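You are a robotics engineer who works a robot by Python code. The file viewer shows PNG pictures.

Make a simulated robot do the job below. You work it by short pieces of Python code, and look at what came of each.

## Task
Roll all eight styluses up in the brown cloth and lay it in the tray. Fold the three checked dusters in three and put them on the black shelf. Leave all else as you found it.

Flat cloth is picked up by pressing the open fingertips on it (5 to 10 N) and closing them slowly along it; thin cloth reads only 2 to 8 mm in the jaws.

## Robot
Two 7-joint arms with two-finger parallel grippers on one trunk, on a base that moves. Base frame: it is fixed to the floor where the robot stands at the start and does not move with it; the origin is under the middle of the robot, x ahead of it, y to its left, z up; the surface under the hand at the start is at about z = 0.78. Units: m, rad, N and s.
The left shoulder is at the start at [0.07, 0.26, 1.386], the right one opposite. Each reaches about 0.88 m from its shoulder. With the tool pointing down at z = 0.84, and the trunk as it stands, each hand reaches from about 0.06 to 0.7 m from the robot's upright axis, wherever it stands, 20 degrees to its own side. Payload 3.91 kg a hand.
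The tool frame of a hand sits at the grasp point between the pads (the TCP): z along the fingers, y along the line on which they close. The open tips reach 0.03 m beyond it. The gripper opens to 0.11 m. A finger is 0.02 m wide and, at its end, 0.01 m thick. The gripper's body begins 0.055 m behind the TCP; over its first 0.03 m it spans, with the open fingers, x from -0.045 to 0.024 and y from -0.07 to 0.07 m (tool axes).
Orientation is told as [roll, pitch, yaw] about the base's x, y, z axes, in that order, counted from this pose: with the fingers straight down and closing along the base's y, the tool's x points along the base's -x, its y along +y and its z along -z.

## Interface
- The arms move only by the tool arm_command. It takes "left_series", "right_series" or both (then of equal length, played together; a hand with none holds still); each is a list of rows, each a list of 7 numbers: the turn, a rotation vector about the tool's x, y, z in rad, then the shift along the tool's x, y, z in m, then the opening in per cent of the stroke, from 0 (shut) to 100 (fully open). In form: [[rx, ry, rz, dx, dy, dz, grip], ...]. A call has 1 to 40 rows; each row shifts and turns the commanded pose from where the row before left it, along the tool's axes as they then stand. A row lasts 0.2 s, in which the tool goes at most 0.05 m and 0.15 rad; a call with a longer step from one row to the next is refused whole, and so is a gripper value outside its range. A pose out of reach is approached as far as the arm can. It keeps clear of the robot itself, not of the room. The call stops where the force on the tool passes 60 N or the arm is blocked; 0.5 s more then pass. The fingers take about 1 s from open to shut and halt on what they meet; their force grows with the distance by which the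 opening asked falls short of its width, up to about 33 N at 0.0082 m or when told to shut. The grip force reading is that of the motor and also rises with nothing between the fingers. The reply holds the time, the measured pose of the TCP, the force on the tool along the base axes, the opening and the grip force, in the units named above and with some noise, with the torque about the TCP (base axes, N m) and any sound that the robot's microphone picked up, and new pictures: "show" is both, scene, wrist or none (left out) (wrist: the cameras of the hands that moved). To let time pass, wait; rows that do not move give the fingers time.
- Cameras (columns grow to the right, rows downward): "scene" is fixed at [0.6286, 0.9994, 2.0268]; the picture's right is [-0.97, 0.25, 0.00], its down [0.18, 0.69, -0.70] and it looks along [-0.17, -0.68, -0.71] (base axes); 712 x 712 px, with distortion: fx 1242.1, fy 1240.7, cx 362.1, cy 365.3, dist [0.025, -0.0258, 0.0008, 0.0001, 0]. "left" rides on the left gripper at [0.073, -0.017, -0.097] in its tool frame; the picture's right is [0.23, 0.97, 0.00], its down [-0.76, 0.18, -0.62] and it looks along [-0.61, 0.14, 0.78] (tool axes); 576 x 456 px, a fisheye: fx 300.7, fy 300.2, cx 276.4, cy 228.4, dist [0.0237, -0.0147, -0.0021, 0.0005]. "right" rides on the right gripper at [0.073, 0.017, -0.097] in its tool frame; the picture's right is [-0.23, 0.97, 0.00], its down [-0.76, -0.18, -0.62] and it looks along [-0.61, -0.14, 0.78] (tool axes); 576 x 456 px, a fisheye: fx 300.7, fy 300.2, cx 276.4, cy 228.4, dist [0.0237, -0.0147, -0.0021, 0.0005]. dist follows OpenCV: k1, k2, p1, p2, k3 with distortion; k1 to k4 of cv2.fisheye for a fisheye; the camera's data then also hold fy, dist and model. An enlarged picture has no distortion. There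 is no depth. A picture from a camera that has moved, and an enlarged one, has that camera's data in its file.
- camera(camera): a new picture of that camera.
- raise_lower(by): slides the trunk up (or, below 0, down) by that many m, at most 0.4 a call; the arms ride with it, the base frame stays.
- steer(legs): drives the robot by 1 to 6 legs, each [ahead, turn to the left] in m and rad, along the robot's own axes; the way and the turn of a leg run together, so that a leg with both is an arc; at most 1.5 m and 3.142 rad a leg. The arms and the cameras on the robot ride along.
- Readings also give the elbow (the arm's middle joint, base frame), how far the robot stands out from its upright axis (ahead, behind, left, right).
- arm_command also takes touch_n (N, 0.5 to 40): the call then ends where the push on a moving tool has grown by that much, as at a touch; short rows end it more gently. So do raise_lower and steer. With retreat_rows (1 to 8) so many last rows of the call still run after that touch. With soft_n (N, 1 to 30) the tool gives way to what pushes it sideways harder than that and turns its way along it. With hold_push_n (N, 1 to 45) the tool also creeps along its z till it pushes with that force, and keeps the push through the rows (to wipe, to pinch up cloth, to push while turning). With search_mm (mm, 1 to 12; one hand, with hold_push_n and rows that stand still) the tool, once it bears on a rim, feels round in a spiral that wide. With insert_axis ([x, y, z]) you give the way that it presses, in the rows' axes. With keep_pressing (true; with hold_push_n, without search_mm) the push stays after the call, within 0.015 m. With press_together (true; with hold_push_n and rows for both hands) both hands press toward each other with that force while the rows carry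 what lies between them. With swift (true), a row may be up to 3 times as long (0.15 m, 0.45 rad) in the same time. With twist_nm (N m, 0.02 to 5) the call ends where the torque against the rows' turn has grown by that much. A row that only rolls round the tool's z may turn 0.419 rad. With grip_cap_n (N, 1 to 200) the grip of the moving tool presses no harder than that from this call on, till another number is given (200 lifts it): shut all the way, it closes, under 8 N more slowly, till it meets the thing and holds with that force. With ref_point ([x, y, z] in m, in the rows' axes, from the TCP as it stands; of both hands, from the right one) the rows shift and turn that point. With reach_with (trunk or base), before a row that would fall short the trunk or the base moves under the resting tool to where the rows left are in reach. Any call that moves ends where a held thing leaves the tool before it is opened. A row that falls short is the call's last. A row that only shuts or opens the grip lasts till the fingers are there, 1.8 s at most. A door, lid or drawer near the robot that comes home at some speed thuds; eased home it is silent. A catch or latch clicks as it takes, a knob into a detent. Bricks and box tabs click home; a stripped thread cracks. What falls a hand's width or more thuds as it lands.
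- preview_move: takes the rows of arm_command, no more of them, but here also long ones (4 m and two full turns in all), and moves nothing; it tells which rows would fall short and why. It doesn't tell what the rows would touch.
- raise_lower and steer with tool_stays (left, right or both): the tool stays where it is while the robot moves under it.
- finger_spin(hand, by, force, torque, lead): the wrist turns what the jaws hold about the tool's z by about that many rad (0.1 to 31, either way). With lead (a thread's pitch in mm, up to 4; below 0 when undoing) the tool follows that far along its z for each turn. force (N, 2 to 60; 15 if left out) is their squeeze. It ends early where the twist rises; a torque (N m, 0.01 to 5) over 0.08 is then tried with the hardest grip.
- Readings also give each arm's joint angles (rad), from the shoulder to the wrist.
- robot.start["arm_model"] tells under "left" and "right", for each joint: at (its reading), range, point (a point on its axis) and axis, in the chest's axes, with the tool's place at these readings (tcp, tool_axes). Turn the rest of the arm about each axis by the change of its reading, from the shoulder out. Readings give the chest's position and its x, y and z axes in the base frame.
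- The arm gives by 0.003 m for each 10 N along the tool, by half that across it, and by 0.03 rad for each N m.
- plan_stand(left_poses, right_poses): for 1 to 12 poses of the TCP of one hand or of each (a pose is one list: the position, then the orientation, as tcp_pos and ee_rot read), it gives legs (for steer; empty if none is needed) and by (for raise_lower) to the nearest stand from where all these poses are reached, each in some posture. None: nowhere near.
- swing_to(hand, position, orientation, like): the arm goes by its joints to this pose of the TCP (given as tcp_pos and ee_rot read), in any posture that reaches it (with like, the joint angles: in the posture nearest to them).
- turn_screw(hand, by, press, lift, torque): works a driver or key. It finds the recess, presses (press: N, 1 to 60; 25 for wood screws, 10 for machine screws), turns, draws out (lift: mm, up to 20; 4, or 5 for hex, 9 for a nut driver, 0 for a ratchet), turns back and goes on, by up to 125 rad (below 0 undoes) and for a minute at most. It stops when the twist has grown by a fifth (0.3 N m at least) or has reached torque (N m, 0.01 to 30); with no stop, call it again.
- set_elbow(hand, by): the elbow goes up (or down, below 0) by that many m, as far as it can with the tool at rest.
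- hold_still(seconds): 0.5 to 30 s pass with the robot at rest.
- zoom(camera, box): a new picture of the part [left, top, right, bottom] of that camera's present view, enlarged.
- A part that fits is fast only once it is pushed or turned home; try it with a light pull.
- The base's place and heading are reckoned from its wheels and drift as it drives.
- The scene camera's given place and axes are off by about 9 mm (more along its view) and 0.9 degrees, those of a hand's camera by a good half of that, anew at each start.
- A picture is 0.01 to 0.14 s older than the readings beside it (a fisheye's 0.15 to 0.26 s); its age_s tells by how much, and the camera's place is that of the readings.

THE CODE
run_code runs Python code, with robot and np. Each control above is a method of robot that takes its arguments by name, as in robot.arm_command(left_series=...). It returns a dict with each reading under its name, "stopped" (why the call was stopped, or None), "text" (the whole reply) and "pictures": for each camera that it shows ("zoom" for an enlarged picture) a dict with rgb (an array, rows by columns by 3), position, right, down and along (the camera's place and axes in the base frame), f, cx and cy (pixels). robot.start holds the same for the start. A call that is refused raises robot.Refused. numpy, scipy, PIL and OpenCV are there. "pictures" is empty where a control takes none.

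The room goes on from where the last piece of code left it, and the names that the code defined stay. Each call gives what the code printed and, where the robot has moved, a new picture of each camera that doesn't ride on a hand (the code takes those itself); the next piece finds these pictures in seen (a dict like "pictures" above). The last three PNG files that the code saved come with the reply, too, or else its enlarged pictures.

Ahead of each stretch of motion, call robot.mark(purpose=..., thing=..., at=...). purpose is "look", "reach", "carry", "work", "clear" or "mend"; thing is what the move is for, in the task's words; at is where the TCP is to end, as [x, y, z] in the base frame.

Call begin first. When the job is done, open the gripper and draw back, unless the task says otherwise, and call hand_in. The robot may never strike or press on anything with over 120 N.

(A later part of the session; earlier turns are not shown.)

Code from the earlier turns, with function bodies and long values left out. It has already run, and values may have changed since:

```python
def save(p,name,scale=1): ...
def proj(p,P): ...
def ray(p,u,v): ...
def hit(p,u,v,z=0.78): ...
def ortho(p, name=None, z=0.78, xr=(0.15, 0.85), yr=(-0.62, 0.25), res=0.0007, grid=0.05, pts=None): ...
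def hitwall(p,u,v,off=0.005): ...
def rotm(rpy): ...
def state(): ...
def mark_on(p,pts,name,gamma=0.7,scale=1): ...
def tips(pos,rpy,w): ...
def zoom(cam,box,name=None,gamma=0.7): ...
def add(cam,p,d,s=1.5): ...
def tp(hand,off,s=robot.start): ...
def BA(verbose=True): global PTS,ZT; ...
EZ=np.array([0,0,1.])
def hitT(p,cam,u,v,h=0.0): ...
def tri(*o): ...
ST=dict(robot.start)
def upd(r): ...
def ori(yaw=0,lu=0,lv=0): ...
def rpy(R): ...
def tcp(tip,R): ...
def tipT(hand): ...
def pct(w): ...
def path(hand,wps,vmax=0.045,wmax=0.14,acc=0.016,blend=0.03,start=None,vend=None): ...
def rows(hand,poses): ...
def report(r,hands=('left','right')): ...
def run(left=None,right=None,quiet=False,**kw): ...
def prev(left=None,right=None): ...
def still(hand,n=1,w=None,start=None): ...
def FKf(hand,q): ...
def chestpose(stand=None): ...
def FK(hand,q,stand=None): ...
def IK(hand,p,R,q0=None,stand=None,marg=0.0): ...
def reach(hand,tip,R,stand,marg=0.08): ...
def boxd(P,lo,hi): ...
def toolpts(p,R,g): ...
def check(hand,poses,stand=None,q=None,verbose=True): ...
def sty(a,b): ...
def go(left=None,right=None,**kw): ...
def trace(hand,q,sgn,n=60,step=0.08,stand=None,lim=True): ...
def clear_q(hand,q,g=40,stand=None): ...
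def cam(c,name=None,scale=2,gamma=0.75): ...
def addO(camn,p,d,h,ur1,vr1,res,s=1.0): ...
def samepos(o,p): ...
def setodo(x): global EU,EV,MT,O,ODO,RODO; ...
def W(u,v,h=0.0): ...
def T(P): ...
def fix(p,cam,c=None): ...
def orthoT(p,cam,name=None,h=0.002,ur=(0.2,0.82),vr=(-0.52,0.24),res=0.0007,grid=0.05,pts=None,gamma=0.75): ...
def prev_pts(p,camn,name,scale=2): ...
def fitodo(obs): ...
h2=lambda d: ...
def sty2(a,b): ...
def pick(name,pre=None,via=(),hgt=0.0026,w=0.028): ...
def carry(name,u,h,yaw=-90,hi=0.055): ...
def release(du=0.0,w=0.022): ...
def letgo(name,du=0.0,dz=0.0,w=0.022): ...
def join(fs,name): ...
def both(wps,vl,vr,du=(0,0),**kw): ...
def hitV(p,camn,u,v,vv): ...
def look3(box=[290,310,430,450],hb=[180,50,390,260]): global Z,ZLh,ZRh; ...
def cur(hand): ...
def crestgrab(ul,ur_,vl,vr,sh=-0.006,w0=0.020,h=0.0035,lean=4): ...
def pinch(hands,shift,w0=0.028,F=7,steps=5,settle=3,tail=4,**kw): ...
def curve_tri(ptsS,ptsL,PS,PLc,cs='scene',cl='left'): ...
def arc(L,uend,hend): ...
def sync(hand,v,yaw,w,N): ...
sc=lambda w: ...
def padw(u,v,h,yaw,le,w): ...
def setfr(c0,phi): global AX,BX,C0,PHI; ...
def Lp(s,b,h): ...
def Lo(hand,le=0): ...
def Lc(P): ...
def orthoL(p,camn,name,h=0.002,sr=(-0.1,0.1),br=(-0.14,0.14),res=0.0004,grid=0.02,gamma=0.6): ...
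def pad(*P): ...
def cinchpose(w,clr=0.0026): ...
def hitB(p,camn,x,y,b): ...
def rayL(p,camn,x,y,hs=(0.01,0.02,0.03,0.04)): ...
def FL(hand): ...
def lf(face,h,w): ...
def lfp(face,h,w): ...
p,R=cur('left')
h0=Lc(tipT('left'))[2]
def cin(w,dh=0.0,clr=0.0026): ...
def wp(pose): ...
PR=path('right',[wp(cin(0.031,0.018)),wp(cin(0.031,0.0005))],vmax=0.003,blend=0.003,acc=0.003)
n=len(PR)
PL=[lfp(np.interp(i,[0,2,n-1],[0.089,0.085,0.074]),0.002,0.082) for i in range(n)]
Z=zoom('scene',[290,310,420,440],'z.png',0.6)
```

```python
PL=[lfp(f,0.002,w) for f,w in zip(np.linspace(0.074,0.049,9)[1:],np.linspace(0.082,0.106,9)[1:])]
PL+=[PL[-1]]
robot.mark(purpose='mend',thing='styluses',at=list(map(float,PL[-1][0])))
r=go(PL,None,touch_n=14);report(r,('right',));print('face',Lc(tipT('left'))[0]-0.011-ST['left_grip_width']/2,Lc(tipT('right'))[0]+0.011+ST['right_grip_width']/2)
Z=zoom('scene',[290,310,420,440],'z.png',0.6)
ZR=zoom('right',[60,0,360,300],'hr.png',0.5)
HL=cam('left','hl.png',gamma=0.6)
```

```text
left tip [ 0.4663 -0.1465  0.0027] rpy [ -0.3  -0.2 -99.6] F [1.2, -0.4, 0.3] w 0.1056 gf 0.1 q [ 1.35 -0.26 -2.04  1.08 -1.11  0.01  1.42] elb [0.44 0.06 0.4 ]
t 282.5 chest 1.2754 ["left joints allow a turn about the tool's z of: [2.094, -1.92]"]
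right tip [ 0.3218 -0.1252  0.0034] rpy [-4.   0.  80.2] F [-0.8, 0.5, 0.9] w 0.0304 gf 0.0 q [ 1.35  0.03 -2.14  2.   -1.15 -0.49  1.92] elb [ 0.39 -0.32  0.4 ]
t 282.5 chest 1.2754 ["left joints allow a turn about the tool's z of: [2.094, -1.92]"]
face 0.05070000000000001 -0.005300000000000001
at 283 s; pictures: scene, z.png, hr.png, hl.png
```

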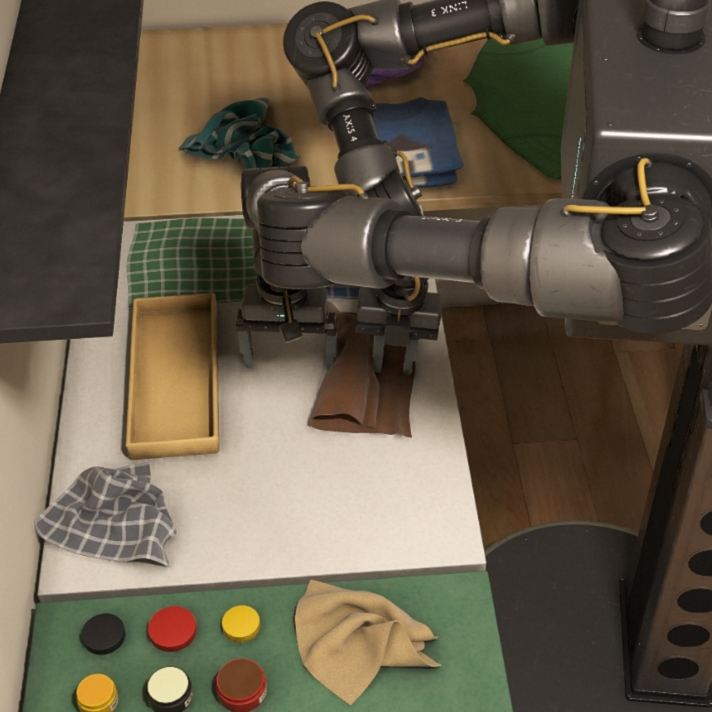

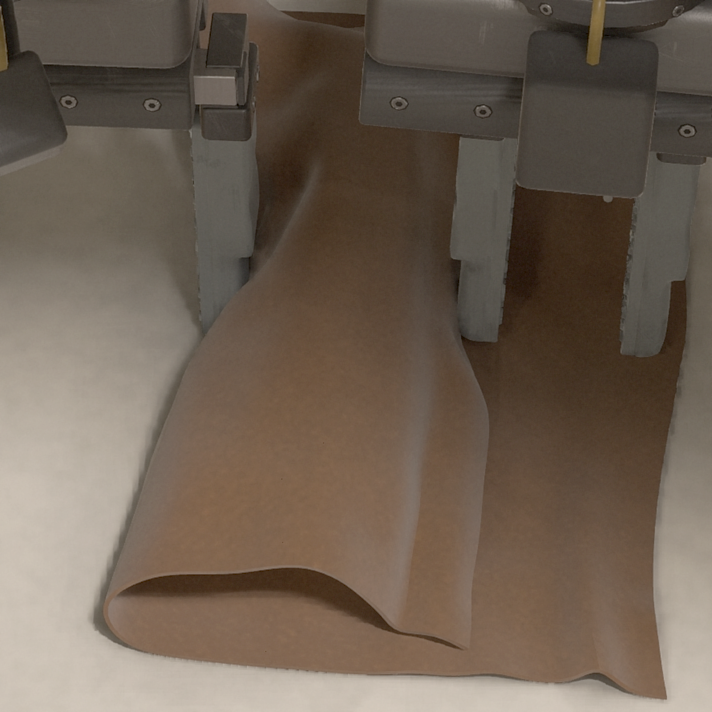

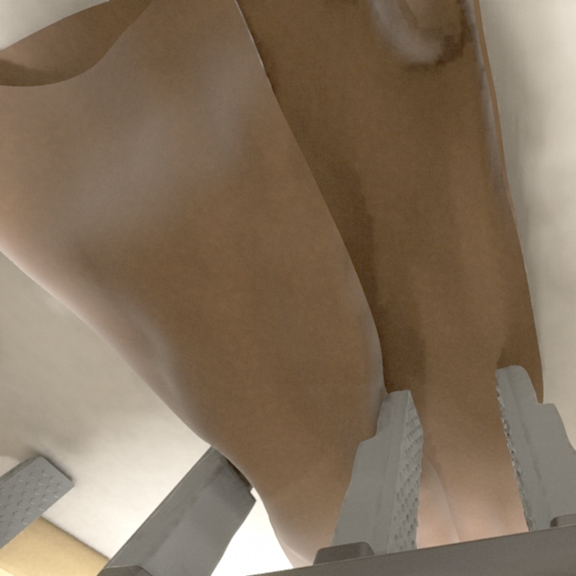

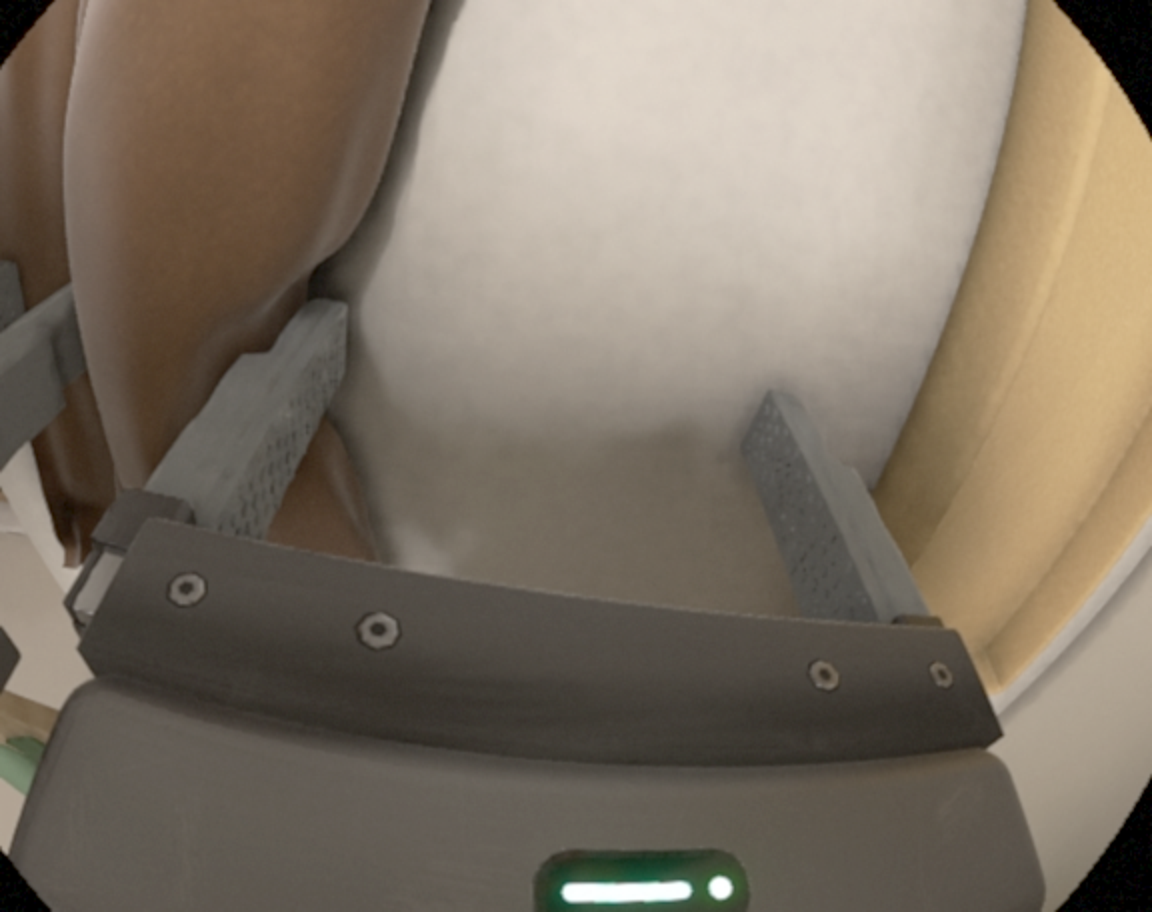

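```python
AH=0.0008
ws=np.linspace(0.031,0.069,11)
PR=[cinchpose(w) for w in ws]
wl_=[0.106,0.106,0.101,0.101,0.096,0.096,0.091,0.091,0.086,0.086,0.081]
PL=[lfp(0.0495+(w-0.031),0.002,x) for w,x in zip(ws,wl_)]
pad(PL,PR);pad(PL,PR)
robot.mark(purpose='mend',thing='brown cloth',at=list(map(float,PR[-1][0])))
r=go(PL,PR);print('face',Lc(tipT('left'))[0]-0.011-ST['left_grip_width']/2,Lc(tipT('right'))[0]+0.011+ST['right_grip_width']/2)
Z=zoom('scene',[275,300,425,450],'z.png',0.6)
ZR=zoom('right',[0,0,330,330],'hr.png',0.5)
HL=cam('left','hl.png',gamma=0.6)
```

```text
left tip [ 0.4896 -0.1503  0.0016] rpy [  0.    0.1 -99.6] F [1.0, -0.4, 0.0] w 0.0811 gf 0.0 q [ 1.35 -0.29 -2.07  0.95 -1.1   0.07  1.34] elb [0.43 0.05 0.4 ]
right tip [ 0.3408 -0.1278  0.0011] rpy [-1.7  0.1 80.5] F [-2.3, 0.4, 3.9] w 0.0686 gf 0.1 q [ 1.36  0.06 -2.11  1.92 -1.12 -0.4   1.8 ] elb [ 0.39 -0.33  0.4 ]
t 285.3 chest 1.2754 ["left joints allow a turn about the tool's z of: [1.396, -2.094]", "right joints allow a turn about the tool's z of: [1.222, -4.887]"]
face 0.08654999999999999 0.0329
at 285 s; pictures: scene, z.png, hr.png, hl.png
```

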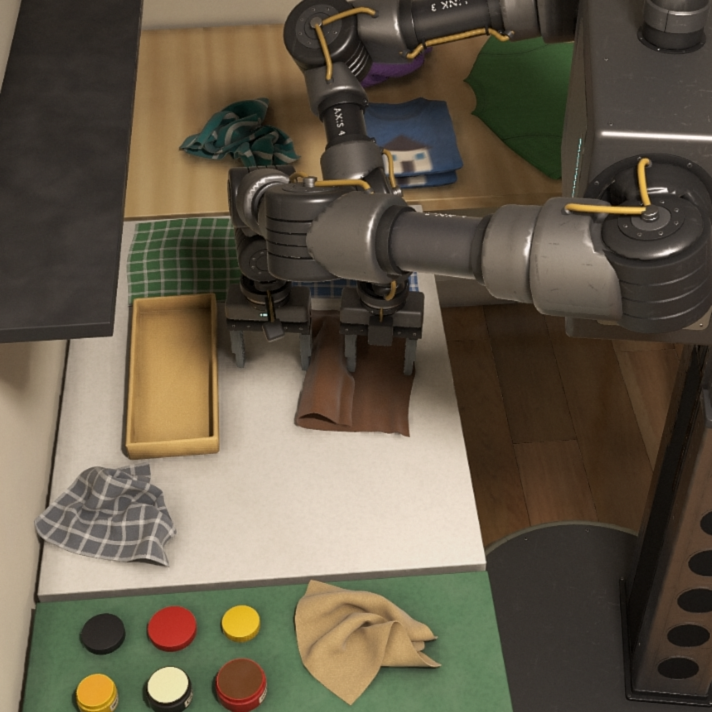

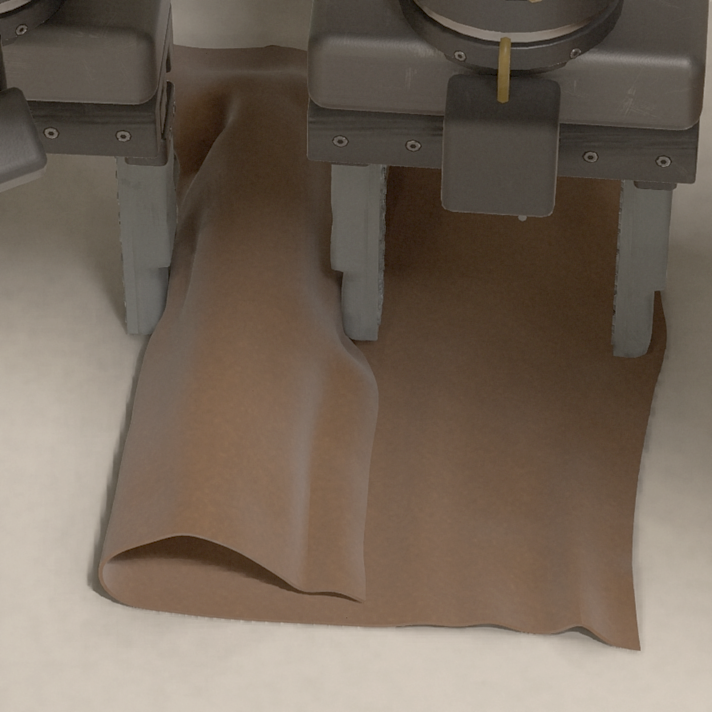

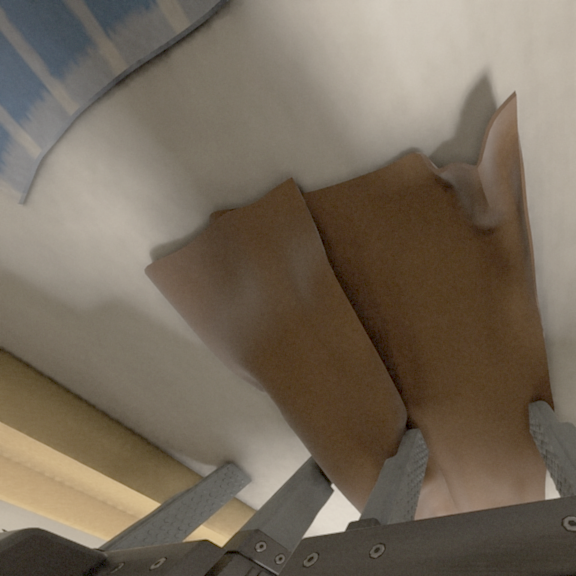

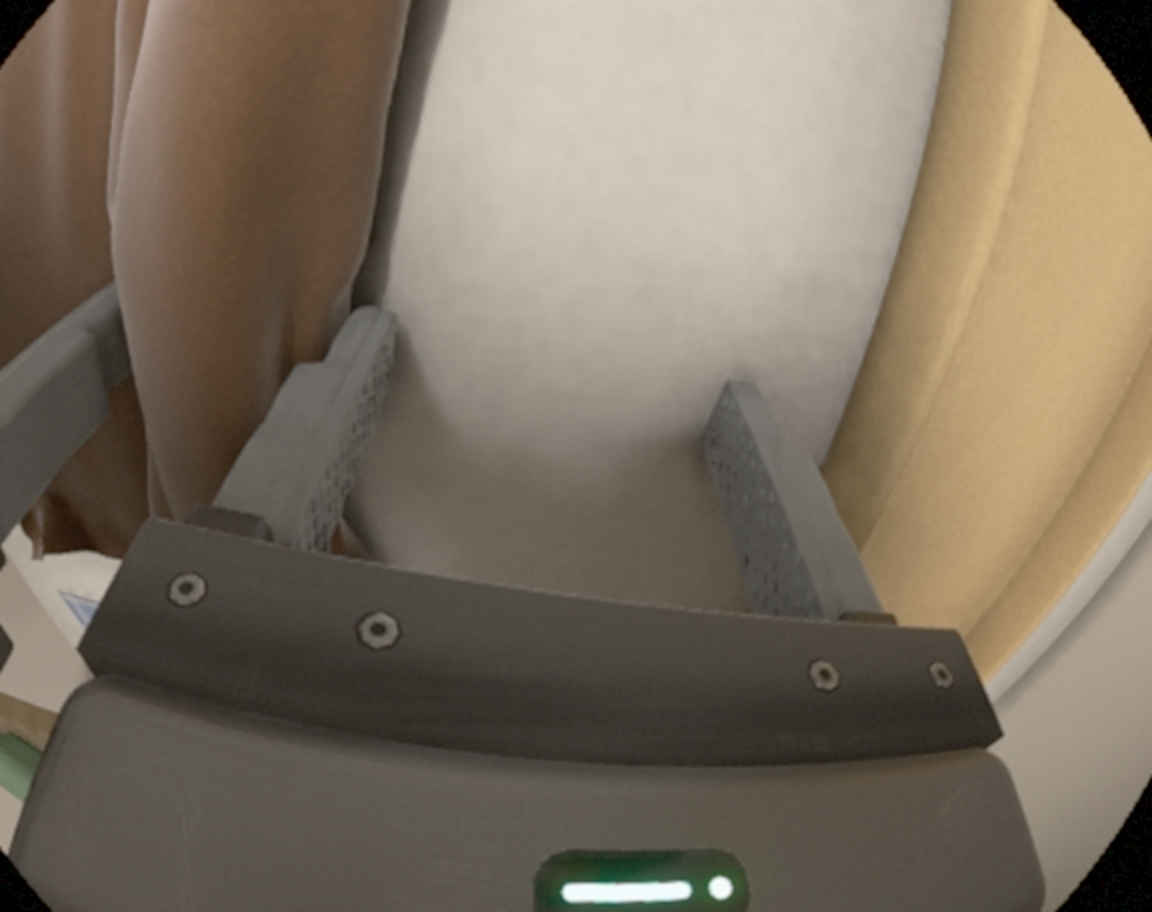

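```python
PR=[cinchpose(w) for w in (0.0725,0.076)]
PL=[lfp(0.0905,0.002,0.081),lfp(0.0935,0.002,0.076)]
PL+=[PL[-1]]+path('left',[lf(0.102,0.004,0.066),lf(0.106,0.05,0.05)],vmax=0.015,blend=0.005,acc=0.006,start=PL[-1])
pad(PL,PR)
r=go(PL,PR);print('face',Lc(tipT('right'))[0]+0.011+ST['right_grip_width']/2)
Z=zoom('scene',[275,300,425,450],'z.png',0.6)
ZR=zoom('right',[0,0,330,330],'hr.png',0.5)
orthoL(Z,'scene','a.png',h=0.003,sr=(-0.1,0.12))
```

```text
left tip [ 0.4938 -0.1518  0.05  ] rpy [  0.2   0.1 -99.7] F [0.2, -0.2, 0.0] w 0.0489 gf 0.0 q [ 1.46 -0.27 -2.03  1.07 -1.14  0.1   1.41] elb [0.44 0.06 0.44]
right tip [ 0.3441 -0.1293  0.0034] rpy [-2.1  0.1 80.5] F [-0.4, 0.0, 0.7] w 0.0757 gf 0.0 q [ 1.38  0.06 -2.13  1.92 -1.1  -0.4   1.8 ] elb [ 0.39 -0.33  0.41]
t 287.8 chest 1.2746 ["left joints allow a turn about the tool's z of: [2.269, -1.745]", "right joints allow a turn about the tool's z of: [1.222, -4.887]"]
face 0.03995
at 288 s; pictures: scene, z.png, hr.png, a.png
```

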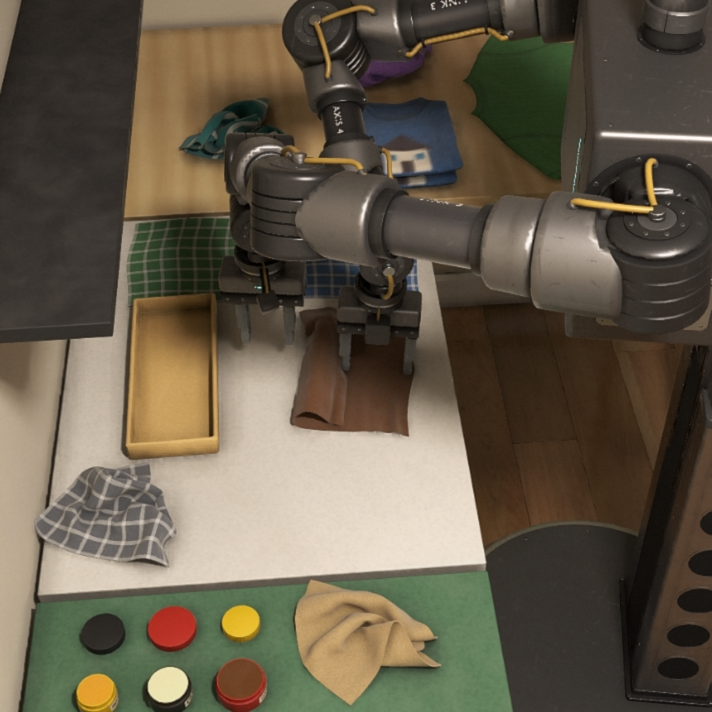

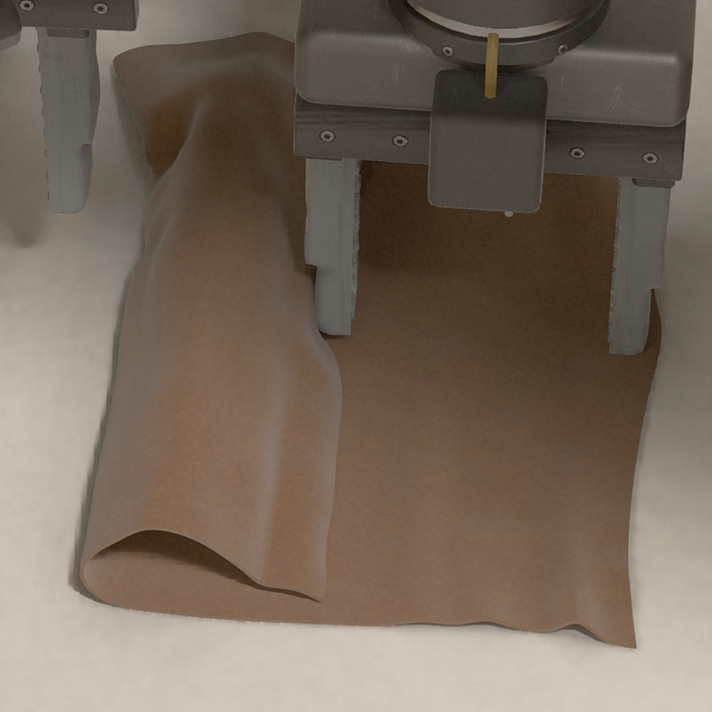

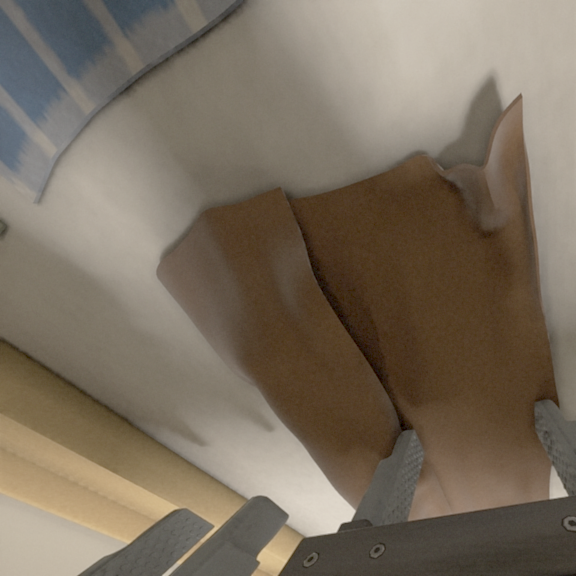

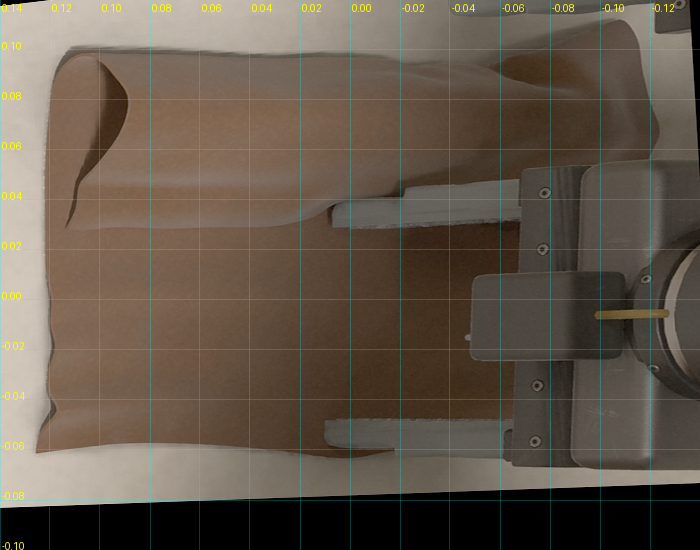

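```python
PR=[cinchpose(0.071),cinchpose(0.065)]
PR+=path('right',[(Lp(-0.018,0,0.03),Lo('right',-1),0.055),(Lp(-0.042,-0.078,0.04),Lo('right'),0.028),(Lp(-0.042,-0.078,0.025),Lo('right'),0.028)],vmax=0.03,blend=0.012,acc=0.01,start=PR[-1])
PL=path('left',[(Lp(0.135,0.06,0.06),Lo('left'),0.04),(Lp(0.10,0.105,0.06),Lo('left'),0.028),(Lp(-0.040,0.09,0.05),Lo('left'),0.028),(Lp(-0.040,0.082,0.02),Lo('left'),0.028)],vmax=0.03,blend=0.025,acc=0.008)
pad(PL,PR);check('left',PL);check('right',PR)
print([tuple(np.round(Lc(T(a[0]))[:2]-Lc(T(b[0]))[:2],3).tolist()) for a,b in zip(PL,PR)])
robot.mark(purpose='reach',thing='brown cloth',at=list(map(float,PL[-1][0])))
r=go(PL,PR)
Z=zoom('scene',[275,300,425,450],'z.png',0.6)
HL=cam('left');HR=cam('right')
orthoL(HR,'right','c.png',h=0.002,sr=(-0.09,0.12),br=(-0.15,0.0),res=0.0003);orthoL(HL,'left','b.png',h=0.002,sr=(-0.09,0.12),br=(0,0.15),res=0.0003);join(['b.png','c.png'],'a.png')
ZR=zoom('right',[170,50,400,280],'hr.png',0.5)
```

```text
left 16 {'shelf': 0.0733, 'wall': 0.2301, 'table': 0.02, 'ik': 0.0002} q end [ 1.35 -0.07 -2.03  1.9  -1.22 -0.35  1.99]
right 16 {'shelf': 0.1643, 'wall': 0.3213, 'table': 0.0008, 'ik': 0.0001} q end [ 1.42  0.26 -2.16  2.16 -1.11 -0.46  1.82]
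[(0.154, 0.004), (0.156, 0.015), (0.154, 0.033), (0.15, 0.058), (0.143, 0.1), (0.129, 0.143), (0.107, 0.165), (0.084, 0.175), (0.057, 0.174), (0.033, 0.171), (0.014, 0.169), (0.003, 0.165), (0.002, 0.163), (0.002, 0.161), (0.002, 0.16), (0.002, 0.16)]
left tip [ 0.3247 -0.0425  0.021 ] rpy [ -0.1   0.1 -99.7] F [0.1, 0.0, 0.2] w 0.0289 gf 0.1 q [ 1.34 -0.06 -2.02  1.9  -1.24 -0.35  1.99] elb [0.46 0.13 0.4 ]
right tip [ 0.2998 -0.2005  0.0246] rpy [ 0.  -0.3 80.1] F [0.0, 0.0, 0.0] w 0.0281 gf 0.0 q [ 1.41  0.26 -2.16  2.16 -1.1  -0.47  1.82] elb [ 0.37 -0.4   0.42]
t 291.1 chest 1.2754 ["left joints allow a turn about the tool's z of: [5.061, -1.047]", "right joints allow a turn about the tool's z of: [1.222, -4.887]"]
at 291 s; pictures: scene, z.png, a.png, hr.png
```

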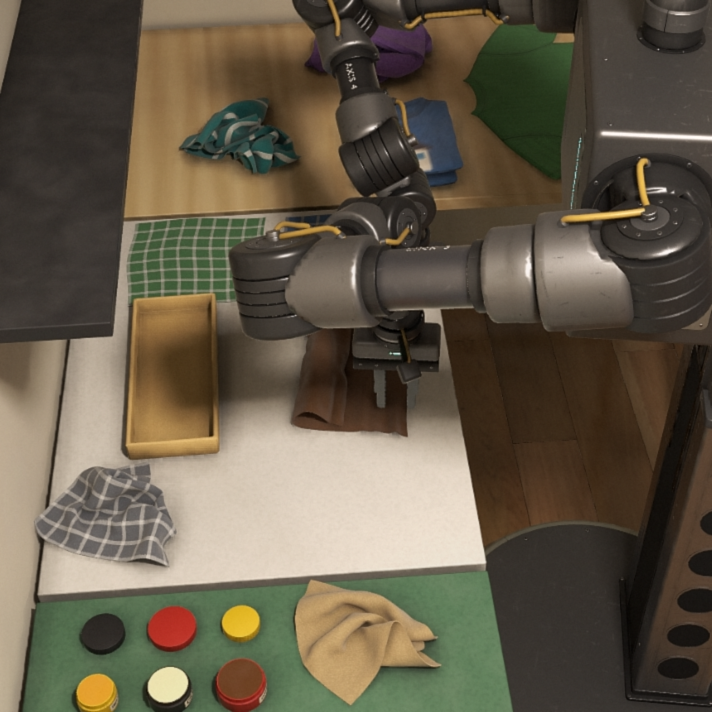

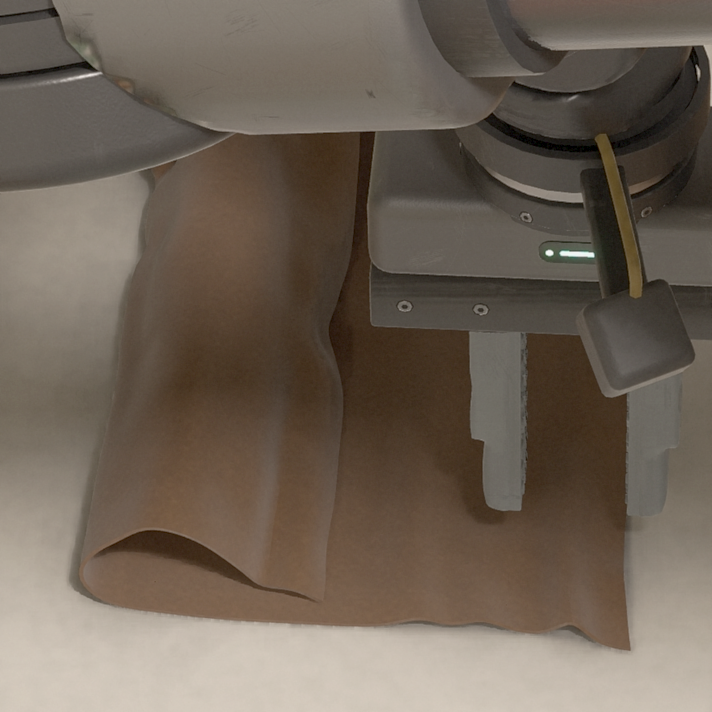

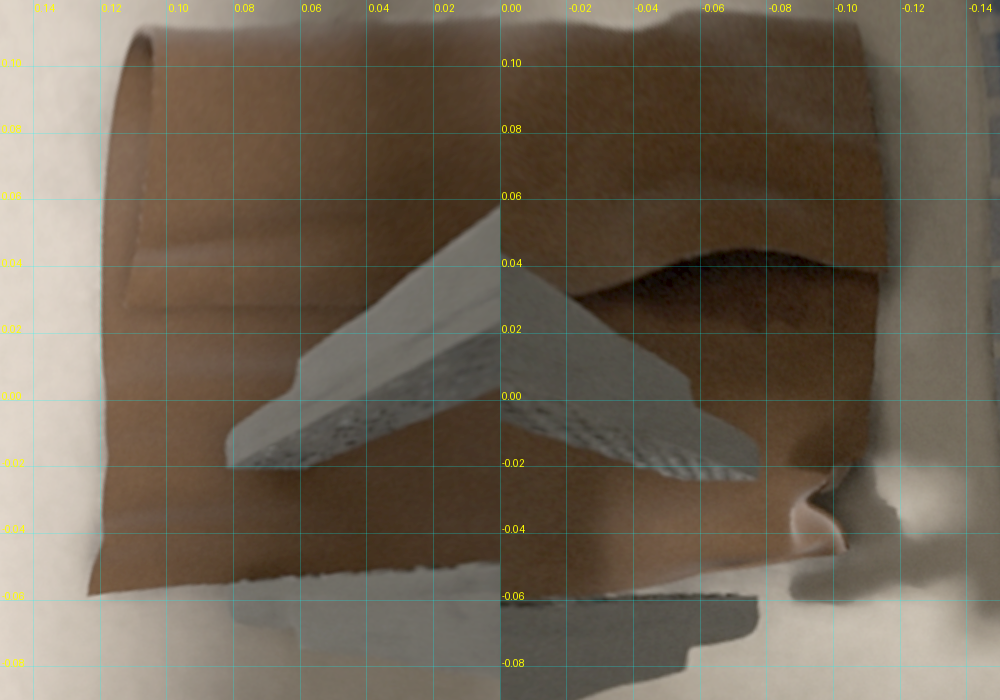

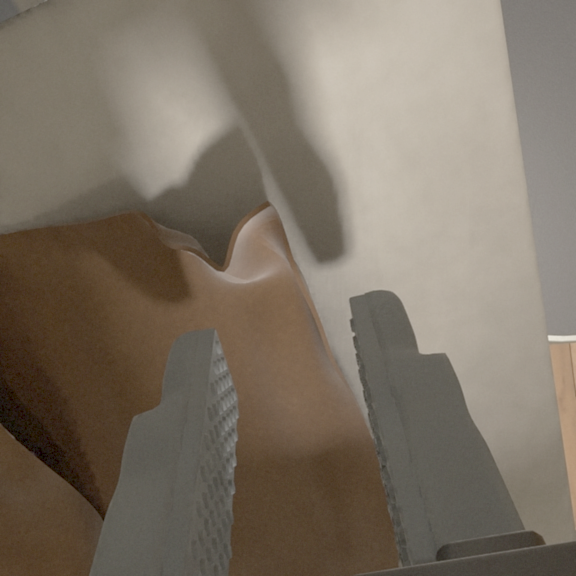

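```python
PL=path('left',[(Lp(-0.0385,0.082,0.003),Lo('left'),0.028)],vmax=0.01,acc=0.006)
PR=path('right',[(Lp(-0.0375,-0.076,0.003),Lo('right'),0.028)],vmax=0.01,acc=0.006)
r=go(PL,PR,quiet=True)
robot.mark(purpose='work',thing='brown cloth',at=list(map(float,tcp(Lp(-0.0275,0.082,0.002),Lo('left')))))
sh=tuple(AX*0.012)
r=pinch(('left','right'),{'left':sh,'right':sh},F=6)
print(Lc(tipT('left')),Lc(tipT('right')))
Z=zoom('scene',[275,300,425,450],'z.png',0.6)
ZLh=zoom('left',[180,50,390,260],'z2.png',0.6);ZRh=zoom('right',[180,50,390,260],'z3.png',0.6);join(['z2.png','z3.png'],'z4.png')
```

```text
left tip [ 0.3384 -0.0451 -0.0005] rpy [  0.    0.  -99.9] F [-1.0, 0.0, 5.1] w 0.0023 gf 13.4 q [ 1.31 -0.06 -2.05  1.82 -1.18 -0.36  1.88] elb [0.46 0.13 0.39]
right tip [ 0.3158 -0.201  -0.0016] rpy [ 0.3  0.3 80.6] F [-1.5, 0.5, 6.5] w 0.0026 gf 22.7 q [ 1.37  0.26 -2.16  2.05 -1.07 -0.45  1.69] elb [ 0.37 -0.4   0.4 ]
t 295.4 chest 1.2762 ["left joints allow a turn about the tool's z of: [5.061, -1.222]", "right joints allow a turn about the tool's z of: [1.396, -4.712]"]
[-0.0269  0.0818 -0.0005] [-0.0263 -0.0757 -0.0016]
at 295 s; pictures: scene, z.png, z4.png
```

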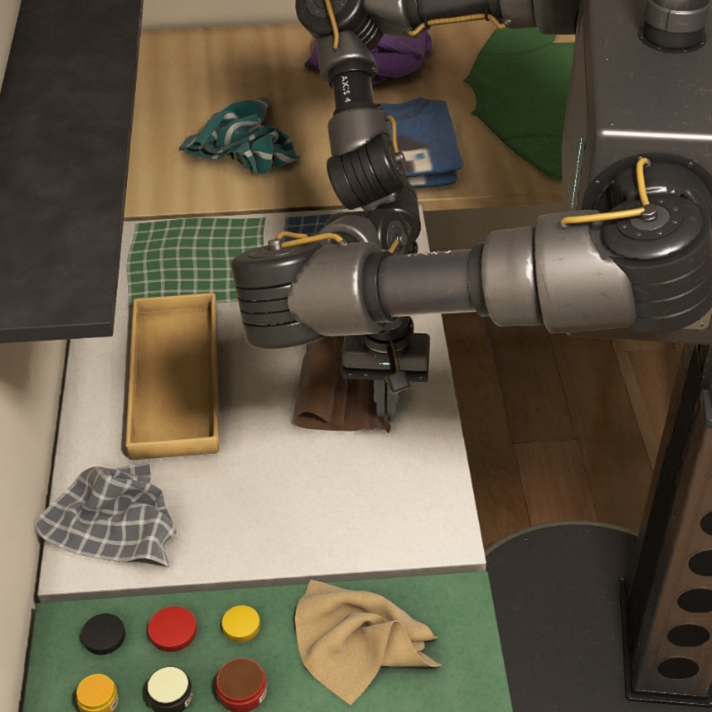

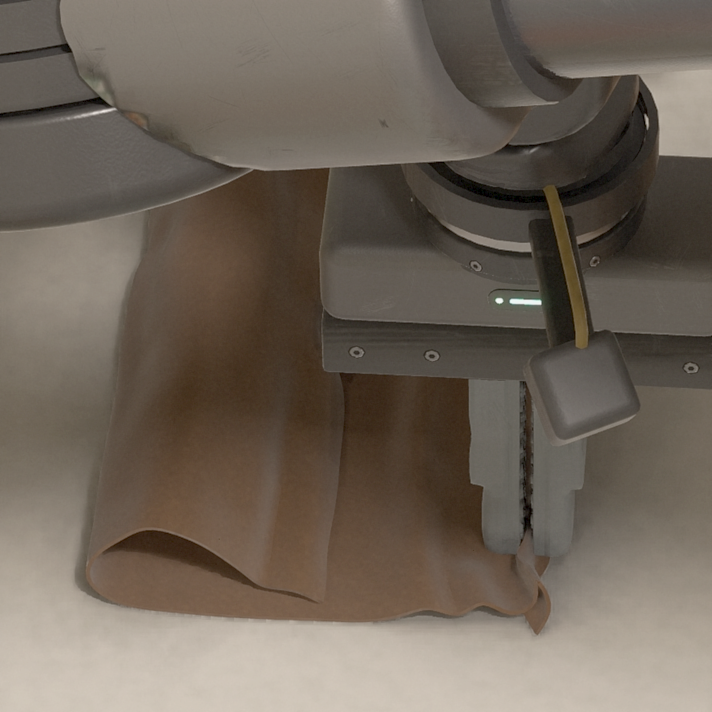

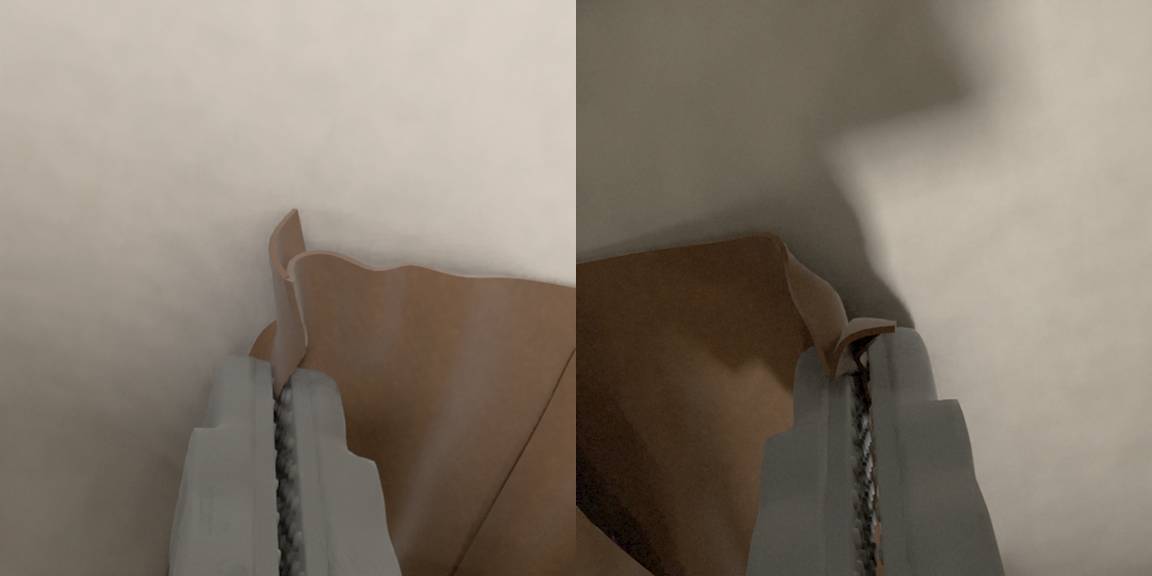

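```python
def arc2(L):
    w=[]
    for th,k,le in ((15,0.99,1),(35,0.97,3),(55,0.96,6),(75,0.96,9),(95,0.97,12),(112,0.99,15)):
        w.append((0.039-k*L*np.cos(np.radians(th)),0.003+k*L*np.sin(np.radians(th)),le))
    return w+[(0.080,0.053,18),(0.091,0.039,20),(0.099,0.031,20)]
def syncL(hand,b,w,N,wd=0.0):
    P=path(hand,[(Lp(a,b,h),Lo(hand,c),wd) for a,h,c in w],vmax=0.001,acc=1,blend=0.01,wmax=1)
    s=0.5-0.5*np.cos(np.pi*np.arange(1,N+1)/N)
    return [P[min(len(P)-1,int(round(x*(len(P)-1))))] for x in s]
PL=syncL('left',0.082,arc2(0.066),19);PR=syncL('right',-0.076,arc2(0.065),19)
pad(PL,PR);check('left',PL);check('right',PR)
robot.mark(purpose='work',thing='brown cloth',at=list(map(float,PL[-1][0])))
r=go(PL,PR)
Z=zoom('scene',[250,300,400,450],'z.png',0.6)
ZLh=zoom('left',[130,20,430,320],'z2.png',0.6);ZRh=zoom('right',[130,20,430,320],'z3.png',0.6);join(['z2.png','z3.png'],'z4.png')
```

```text
left 20 {'shelf': 0.0741, 'wall': 0.1886, 'table': 0.0014, 'ik': 0.0001} q end [ 1.41 -0.11 -2.06  1.06 -1.19  0.41  1.23]
right 20 {'shelf': 0.0872, 'wall': 0.2073, 'table': 0.0002, 'ik': 0.0002} q end [ 1.47  0.16 -2.14  1.32 -1.12  0.36  1.15]
left tip [ 0.4639 -0.0628  0.0306] rpy [-19.7  -0.3 -99.6] F [-0.1, -0.1, 0.2] w 0.0023 gf 13.4 q [ 1.4  -0.1  -2.03  1.08 -1.21  0.38  1.23] elb [0.46 0.12 0.42]
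right tip [ 0.4397 -0.2205  0.0323] rpy [20.1 -0.3 80.1] F [-0.3, -0.7, -0.1] w 0.0026 gf 23.3 q [ 1.48  0.17 -2.13  1.34 -1.12  0.36  1.16] elb [ 0.39 -0.37  0.44]
t 299.8 chest 1.275 ["left joints allow a turn about the tool's z of: [4.538, -1.92]", "right joints allow a turn about the tool's z of: [1.92, -4.363]"]
at 300 s; pictures: scene, z.png, z4.png
```

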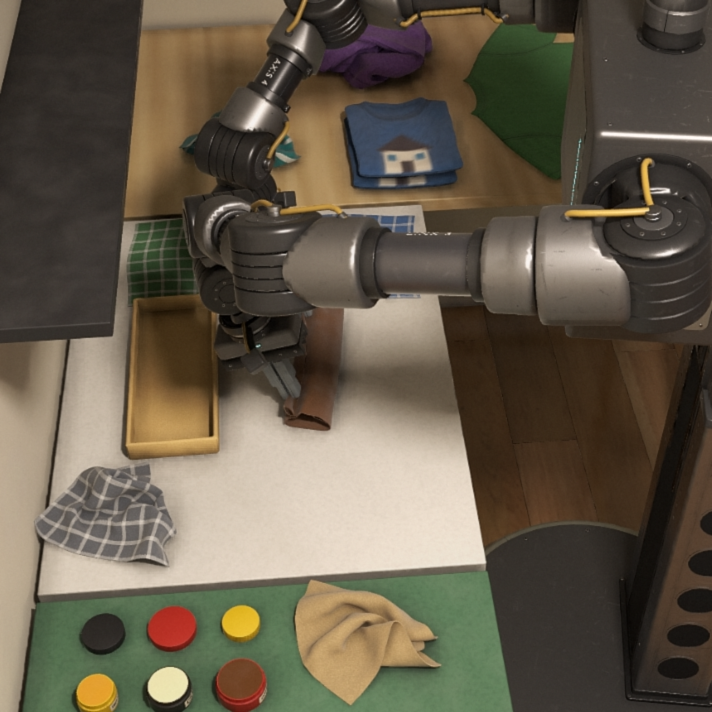

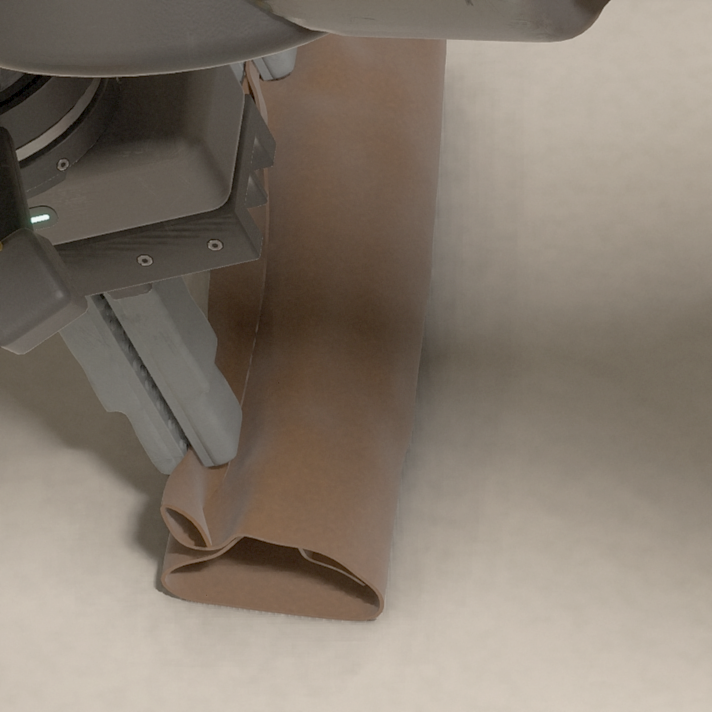

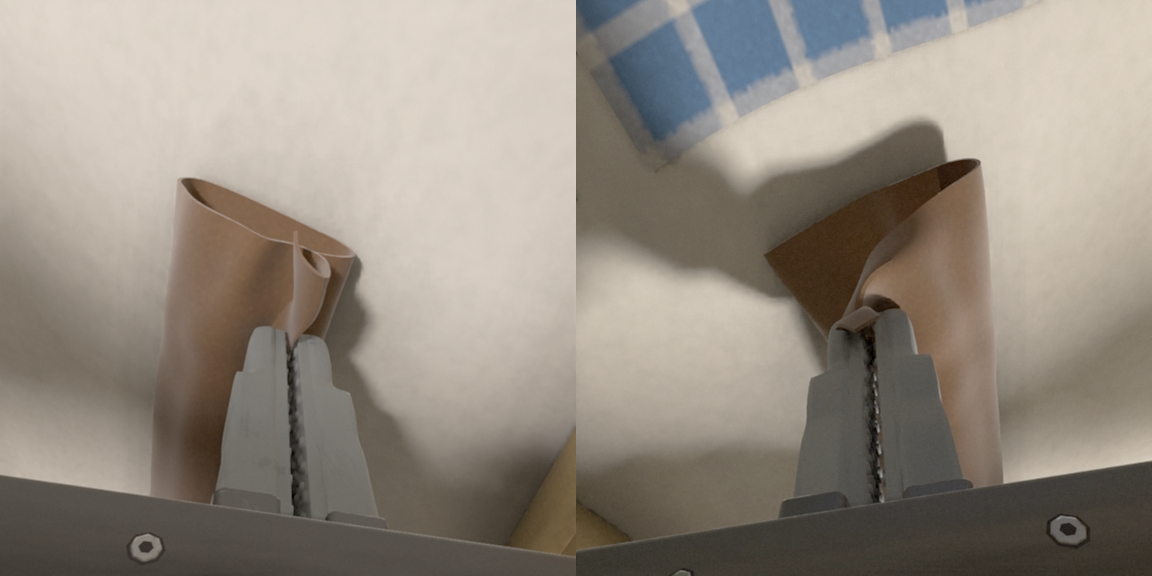

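```python
def padL(hand,s,b,h,le,w):
    # trailing finger's inner corner at (s,h); the leading finger lies to the side of the lean
    a=np.radians(abs(le));sg=np.sign(le)
    return (Lp(s+sg*w/2*np.cos(a),b,h-w/2*np.sin(a)),Lo(hand,le),w)
ser={}
for hand,b,pts in (('left',0.082,[(0.110,0.0225),(0.120,0.0140),(0.129,0.0072),(0.141,0.006)]),('right',-0.076,[(0.110,0.0245),(0.123,0.017),(0.134,0.009),(0.144,0.0075)])):
    P=path(hand,[(Lp(pts[0][0],b,pts[0][1]),Lo(hand,20),0.0)],vmax=0.005,acc=0.004)
    P=(P+[P[-1]]*6)[:5]
    for w in (0.008,0.015,0.022):
        t,R,_=padL(hand,pts[0][0],b,pts[0][1],20,w);P.append((tcp(t,R),R,pct(w)))
    P+=path(hand,[padL(hand,pts[1][0],b,pts[1][1],14,0.022),padL(hand,pts[2][0],b,pts[2][1],8,0.022),padL(hand,pts[3][0],b,pts[3][1],5,0.022)],vmax=0.009,acc=0.005,blend=0.004,start=P[-1],wmax=0.05)
    P+=[P[-1]]*1;ser[hand]=P;check(hand,P)
robot.mark(purpose='work',thing='brown cloth',at=list(map(float,ser['left'][-1][0])))
r=go(ser['left'],ser['right'])
Z=zoom('scene',[240,300,390,450],'z.png',0.6)
ZLh=zoom('left',[80,20,380,320],'z2.png',0.6);ZRh=zoom('right',[200,20,500,320],'z3.png',0.6);join(['z2.png','z3.png'],'z4.png')
```

```text
left 17 {'shelf': 0.0742, 'wall': 0.1675, 'table': 0.0032, 'ik': 0.0001} q end [ 1.39 -0.1  -2.07  1.09 -1.09  0.13  1.26]
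right 17 {'shelf': 0.0821, 'wall': 0.1888, 'table': 0.0048, 'ik': 0.0001} q end [ 1.46  0.17 -2.15  1.33 -0.99  0.11  1.17]
left tip [ 0.5159 -0.0714  0.0045] rpy [ -5.3   0.2 -99.6] F [0.1, -0.1, -0.1] w 0.0224 gf 0.0 q [ 1.39 -0.11 -2.09  1.08 -1.08  0.15  1.27] elb [0.46 0.11 0.41]
right tip [ 0.4954 -0.2278  0.0066] rpy [ 4.7  0.  80.2] F [-0.1, -0.2, 0.1] w 0.0221 gf 0.1 q [ 1.45  0.18 -2.14  1.33 -1.    0.09  1.17] elb [ 0.38 -0.37  0.43]
t 303.7 chest 1.2753 ["left joints allow a turn about the tool's z of: [4.538, -1.92]", "right joints allow a turn about the tool's z of: [2.094, -4.363]"]
at 304 s; pictures: scene, z.png, z4.png
```

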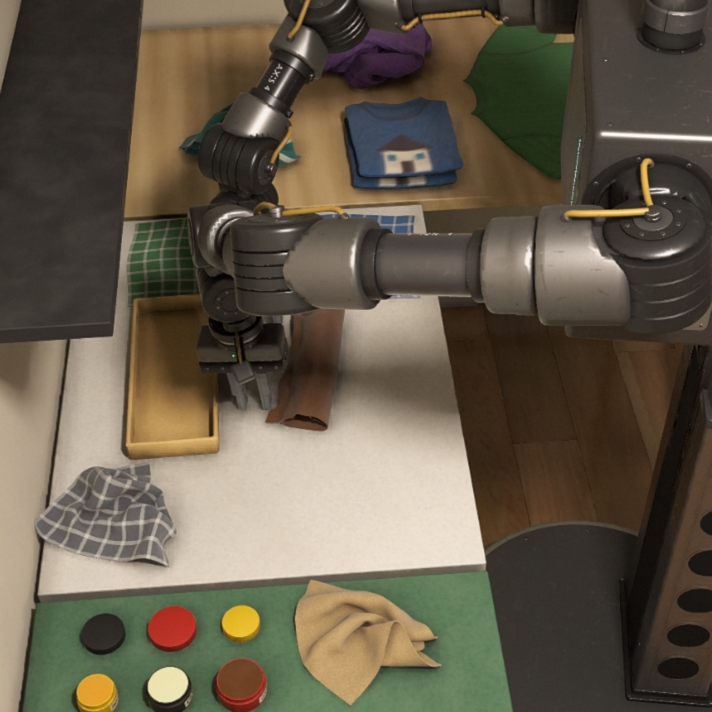

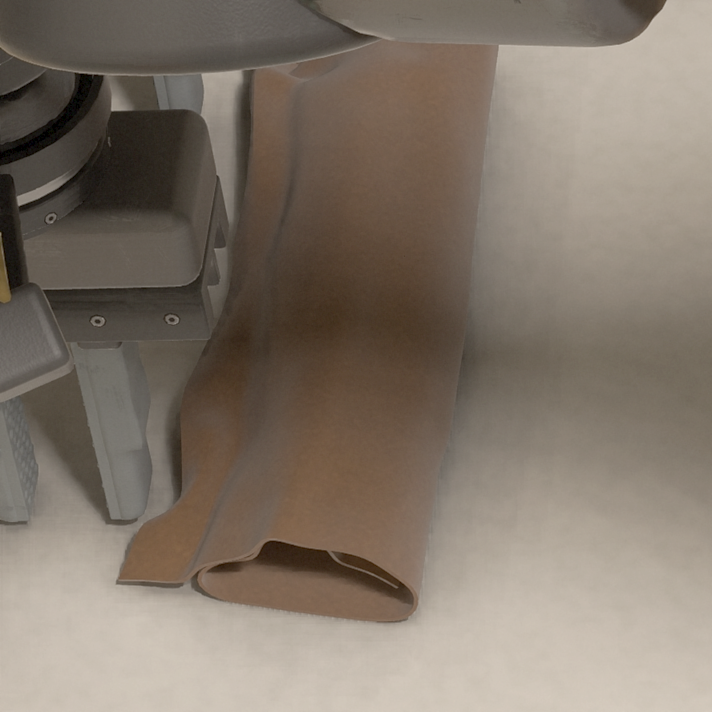

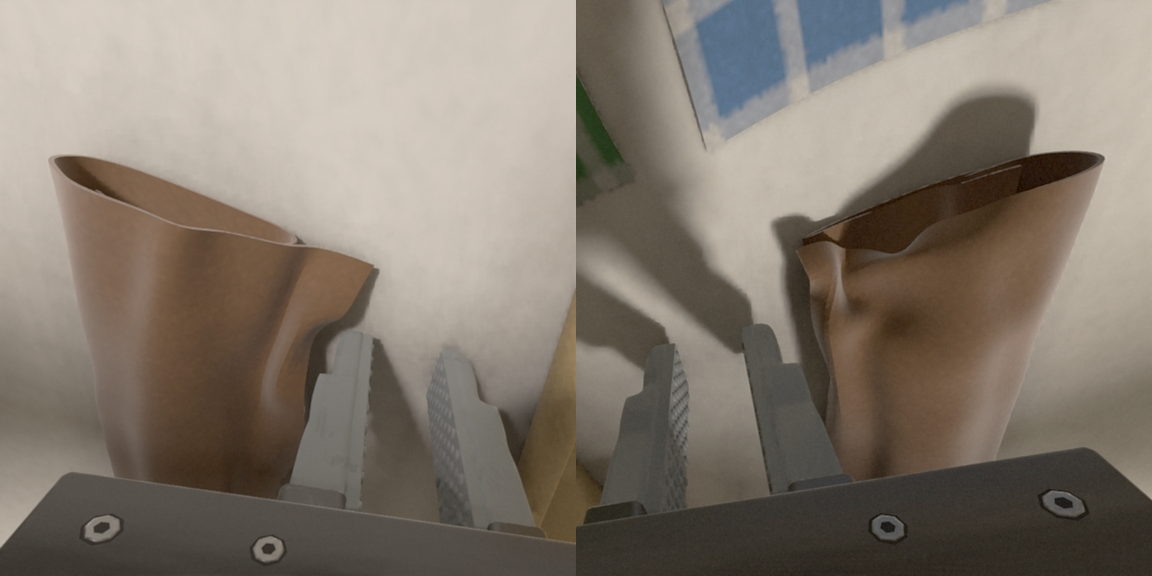

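```python
HL=cam('left');HR=cam('right')
orthoL(HR,'right','c.png',h=0.015,sr=(0.02,0.16),br=(-0.15,0.0),res=0.0003);orthoL(HL,'left','b.png',h=0.015,sr=(0.02,0.16),br=(0,0.15),res=0.0003);join(['b.png','c.png'],'a0.png')
PL=path('left',[(Lp(0.152,0.084,0.05),Lo('left',3),0.03),(Lp(0.087,0.096,0.062),Lo('left'),0.10),(Lp(0.087,0.096,0.046),Lo('left'),0.10)],vmax=0.025,blend=0.015,acc=0.008)
PR=path('right',[(Lp(0.155,-0.078,0.05),Lo('right',3),0.03),(Lp(0.081,-0.093,0.062),Lo('right'),0.10),(Lp(0.081,-0.093,0.046),Lo('right'),0.10)],vmax=0.025,blend=0.015,acc=0.008)
pad(PL,PR);check('left',PL);check('right',PR)
robot.mark(purpose='reach',thing='brown cloth roll',at=list(map(float,tcp(Lp(0.08,0.096,0.002),Lo('left')))))
r=go(PL,PR)
Z=zoom('scene',[240,300,390,450],'z.png',0.6)
HL=cam('left');HR=cam('right')
orthoL(HR,'right','c.png',h=0.012,sr=(0.02,0.16),br=(-0.15,0.0),res=0.0003);orthoL(HL,'left','b.png',h=0.012,sr=(0.02,0.16),br=(0,0.15),res=0.0003);join(['b.png','c.png'],'a.png')
```

```text
left 11 {'shelf': 0.0665, 'wall': 0.1911, 'table': 0.0073, 'ik': 0.0002} q end [ 1.46  0.03 -2.    1.61 -1.15 -0.12  1.6 ]
right 11 {'shelf': 0.0819, 'wall': 0.2112, 'table': 0.009, 'ik': 0.0002} q end [ 1.52  0.33 -2.1   1.83 -1.05 -0.18  1.44]
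left tip [ 0.4528 -0.0481  0.0462] rpy [ -0.3  -0.1 -99.7] F [0.3, -0.1, -0.2] w 0.1001 gf 0.0 q [ 1.47  0.03 -2.    1.61 -1.14 -0.12  1.6 ] elb [0.48 0.16 0.44]
right tip [ 0.4196 -0.2348  0.0458] rpy [ 0.2  0.  80.1] F [0.1, 0.1, 0.5] w 0.0996 gf 0.2 q [ 1.53  0.33 -2.12  1.83 -1.03 -0.17  1.45] elb [ 0.37 -0.43  0.47]
t 306.2 chest 1.2758 ["left joints allow a turn about the tool's z of: [4.887, -1.396]", "right joints allow a turn about the tool's z of: [1.571, -4.538]"]
at 306 s; pictures: scene, a0.png, z.png, a.png
```

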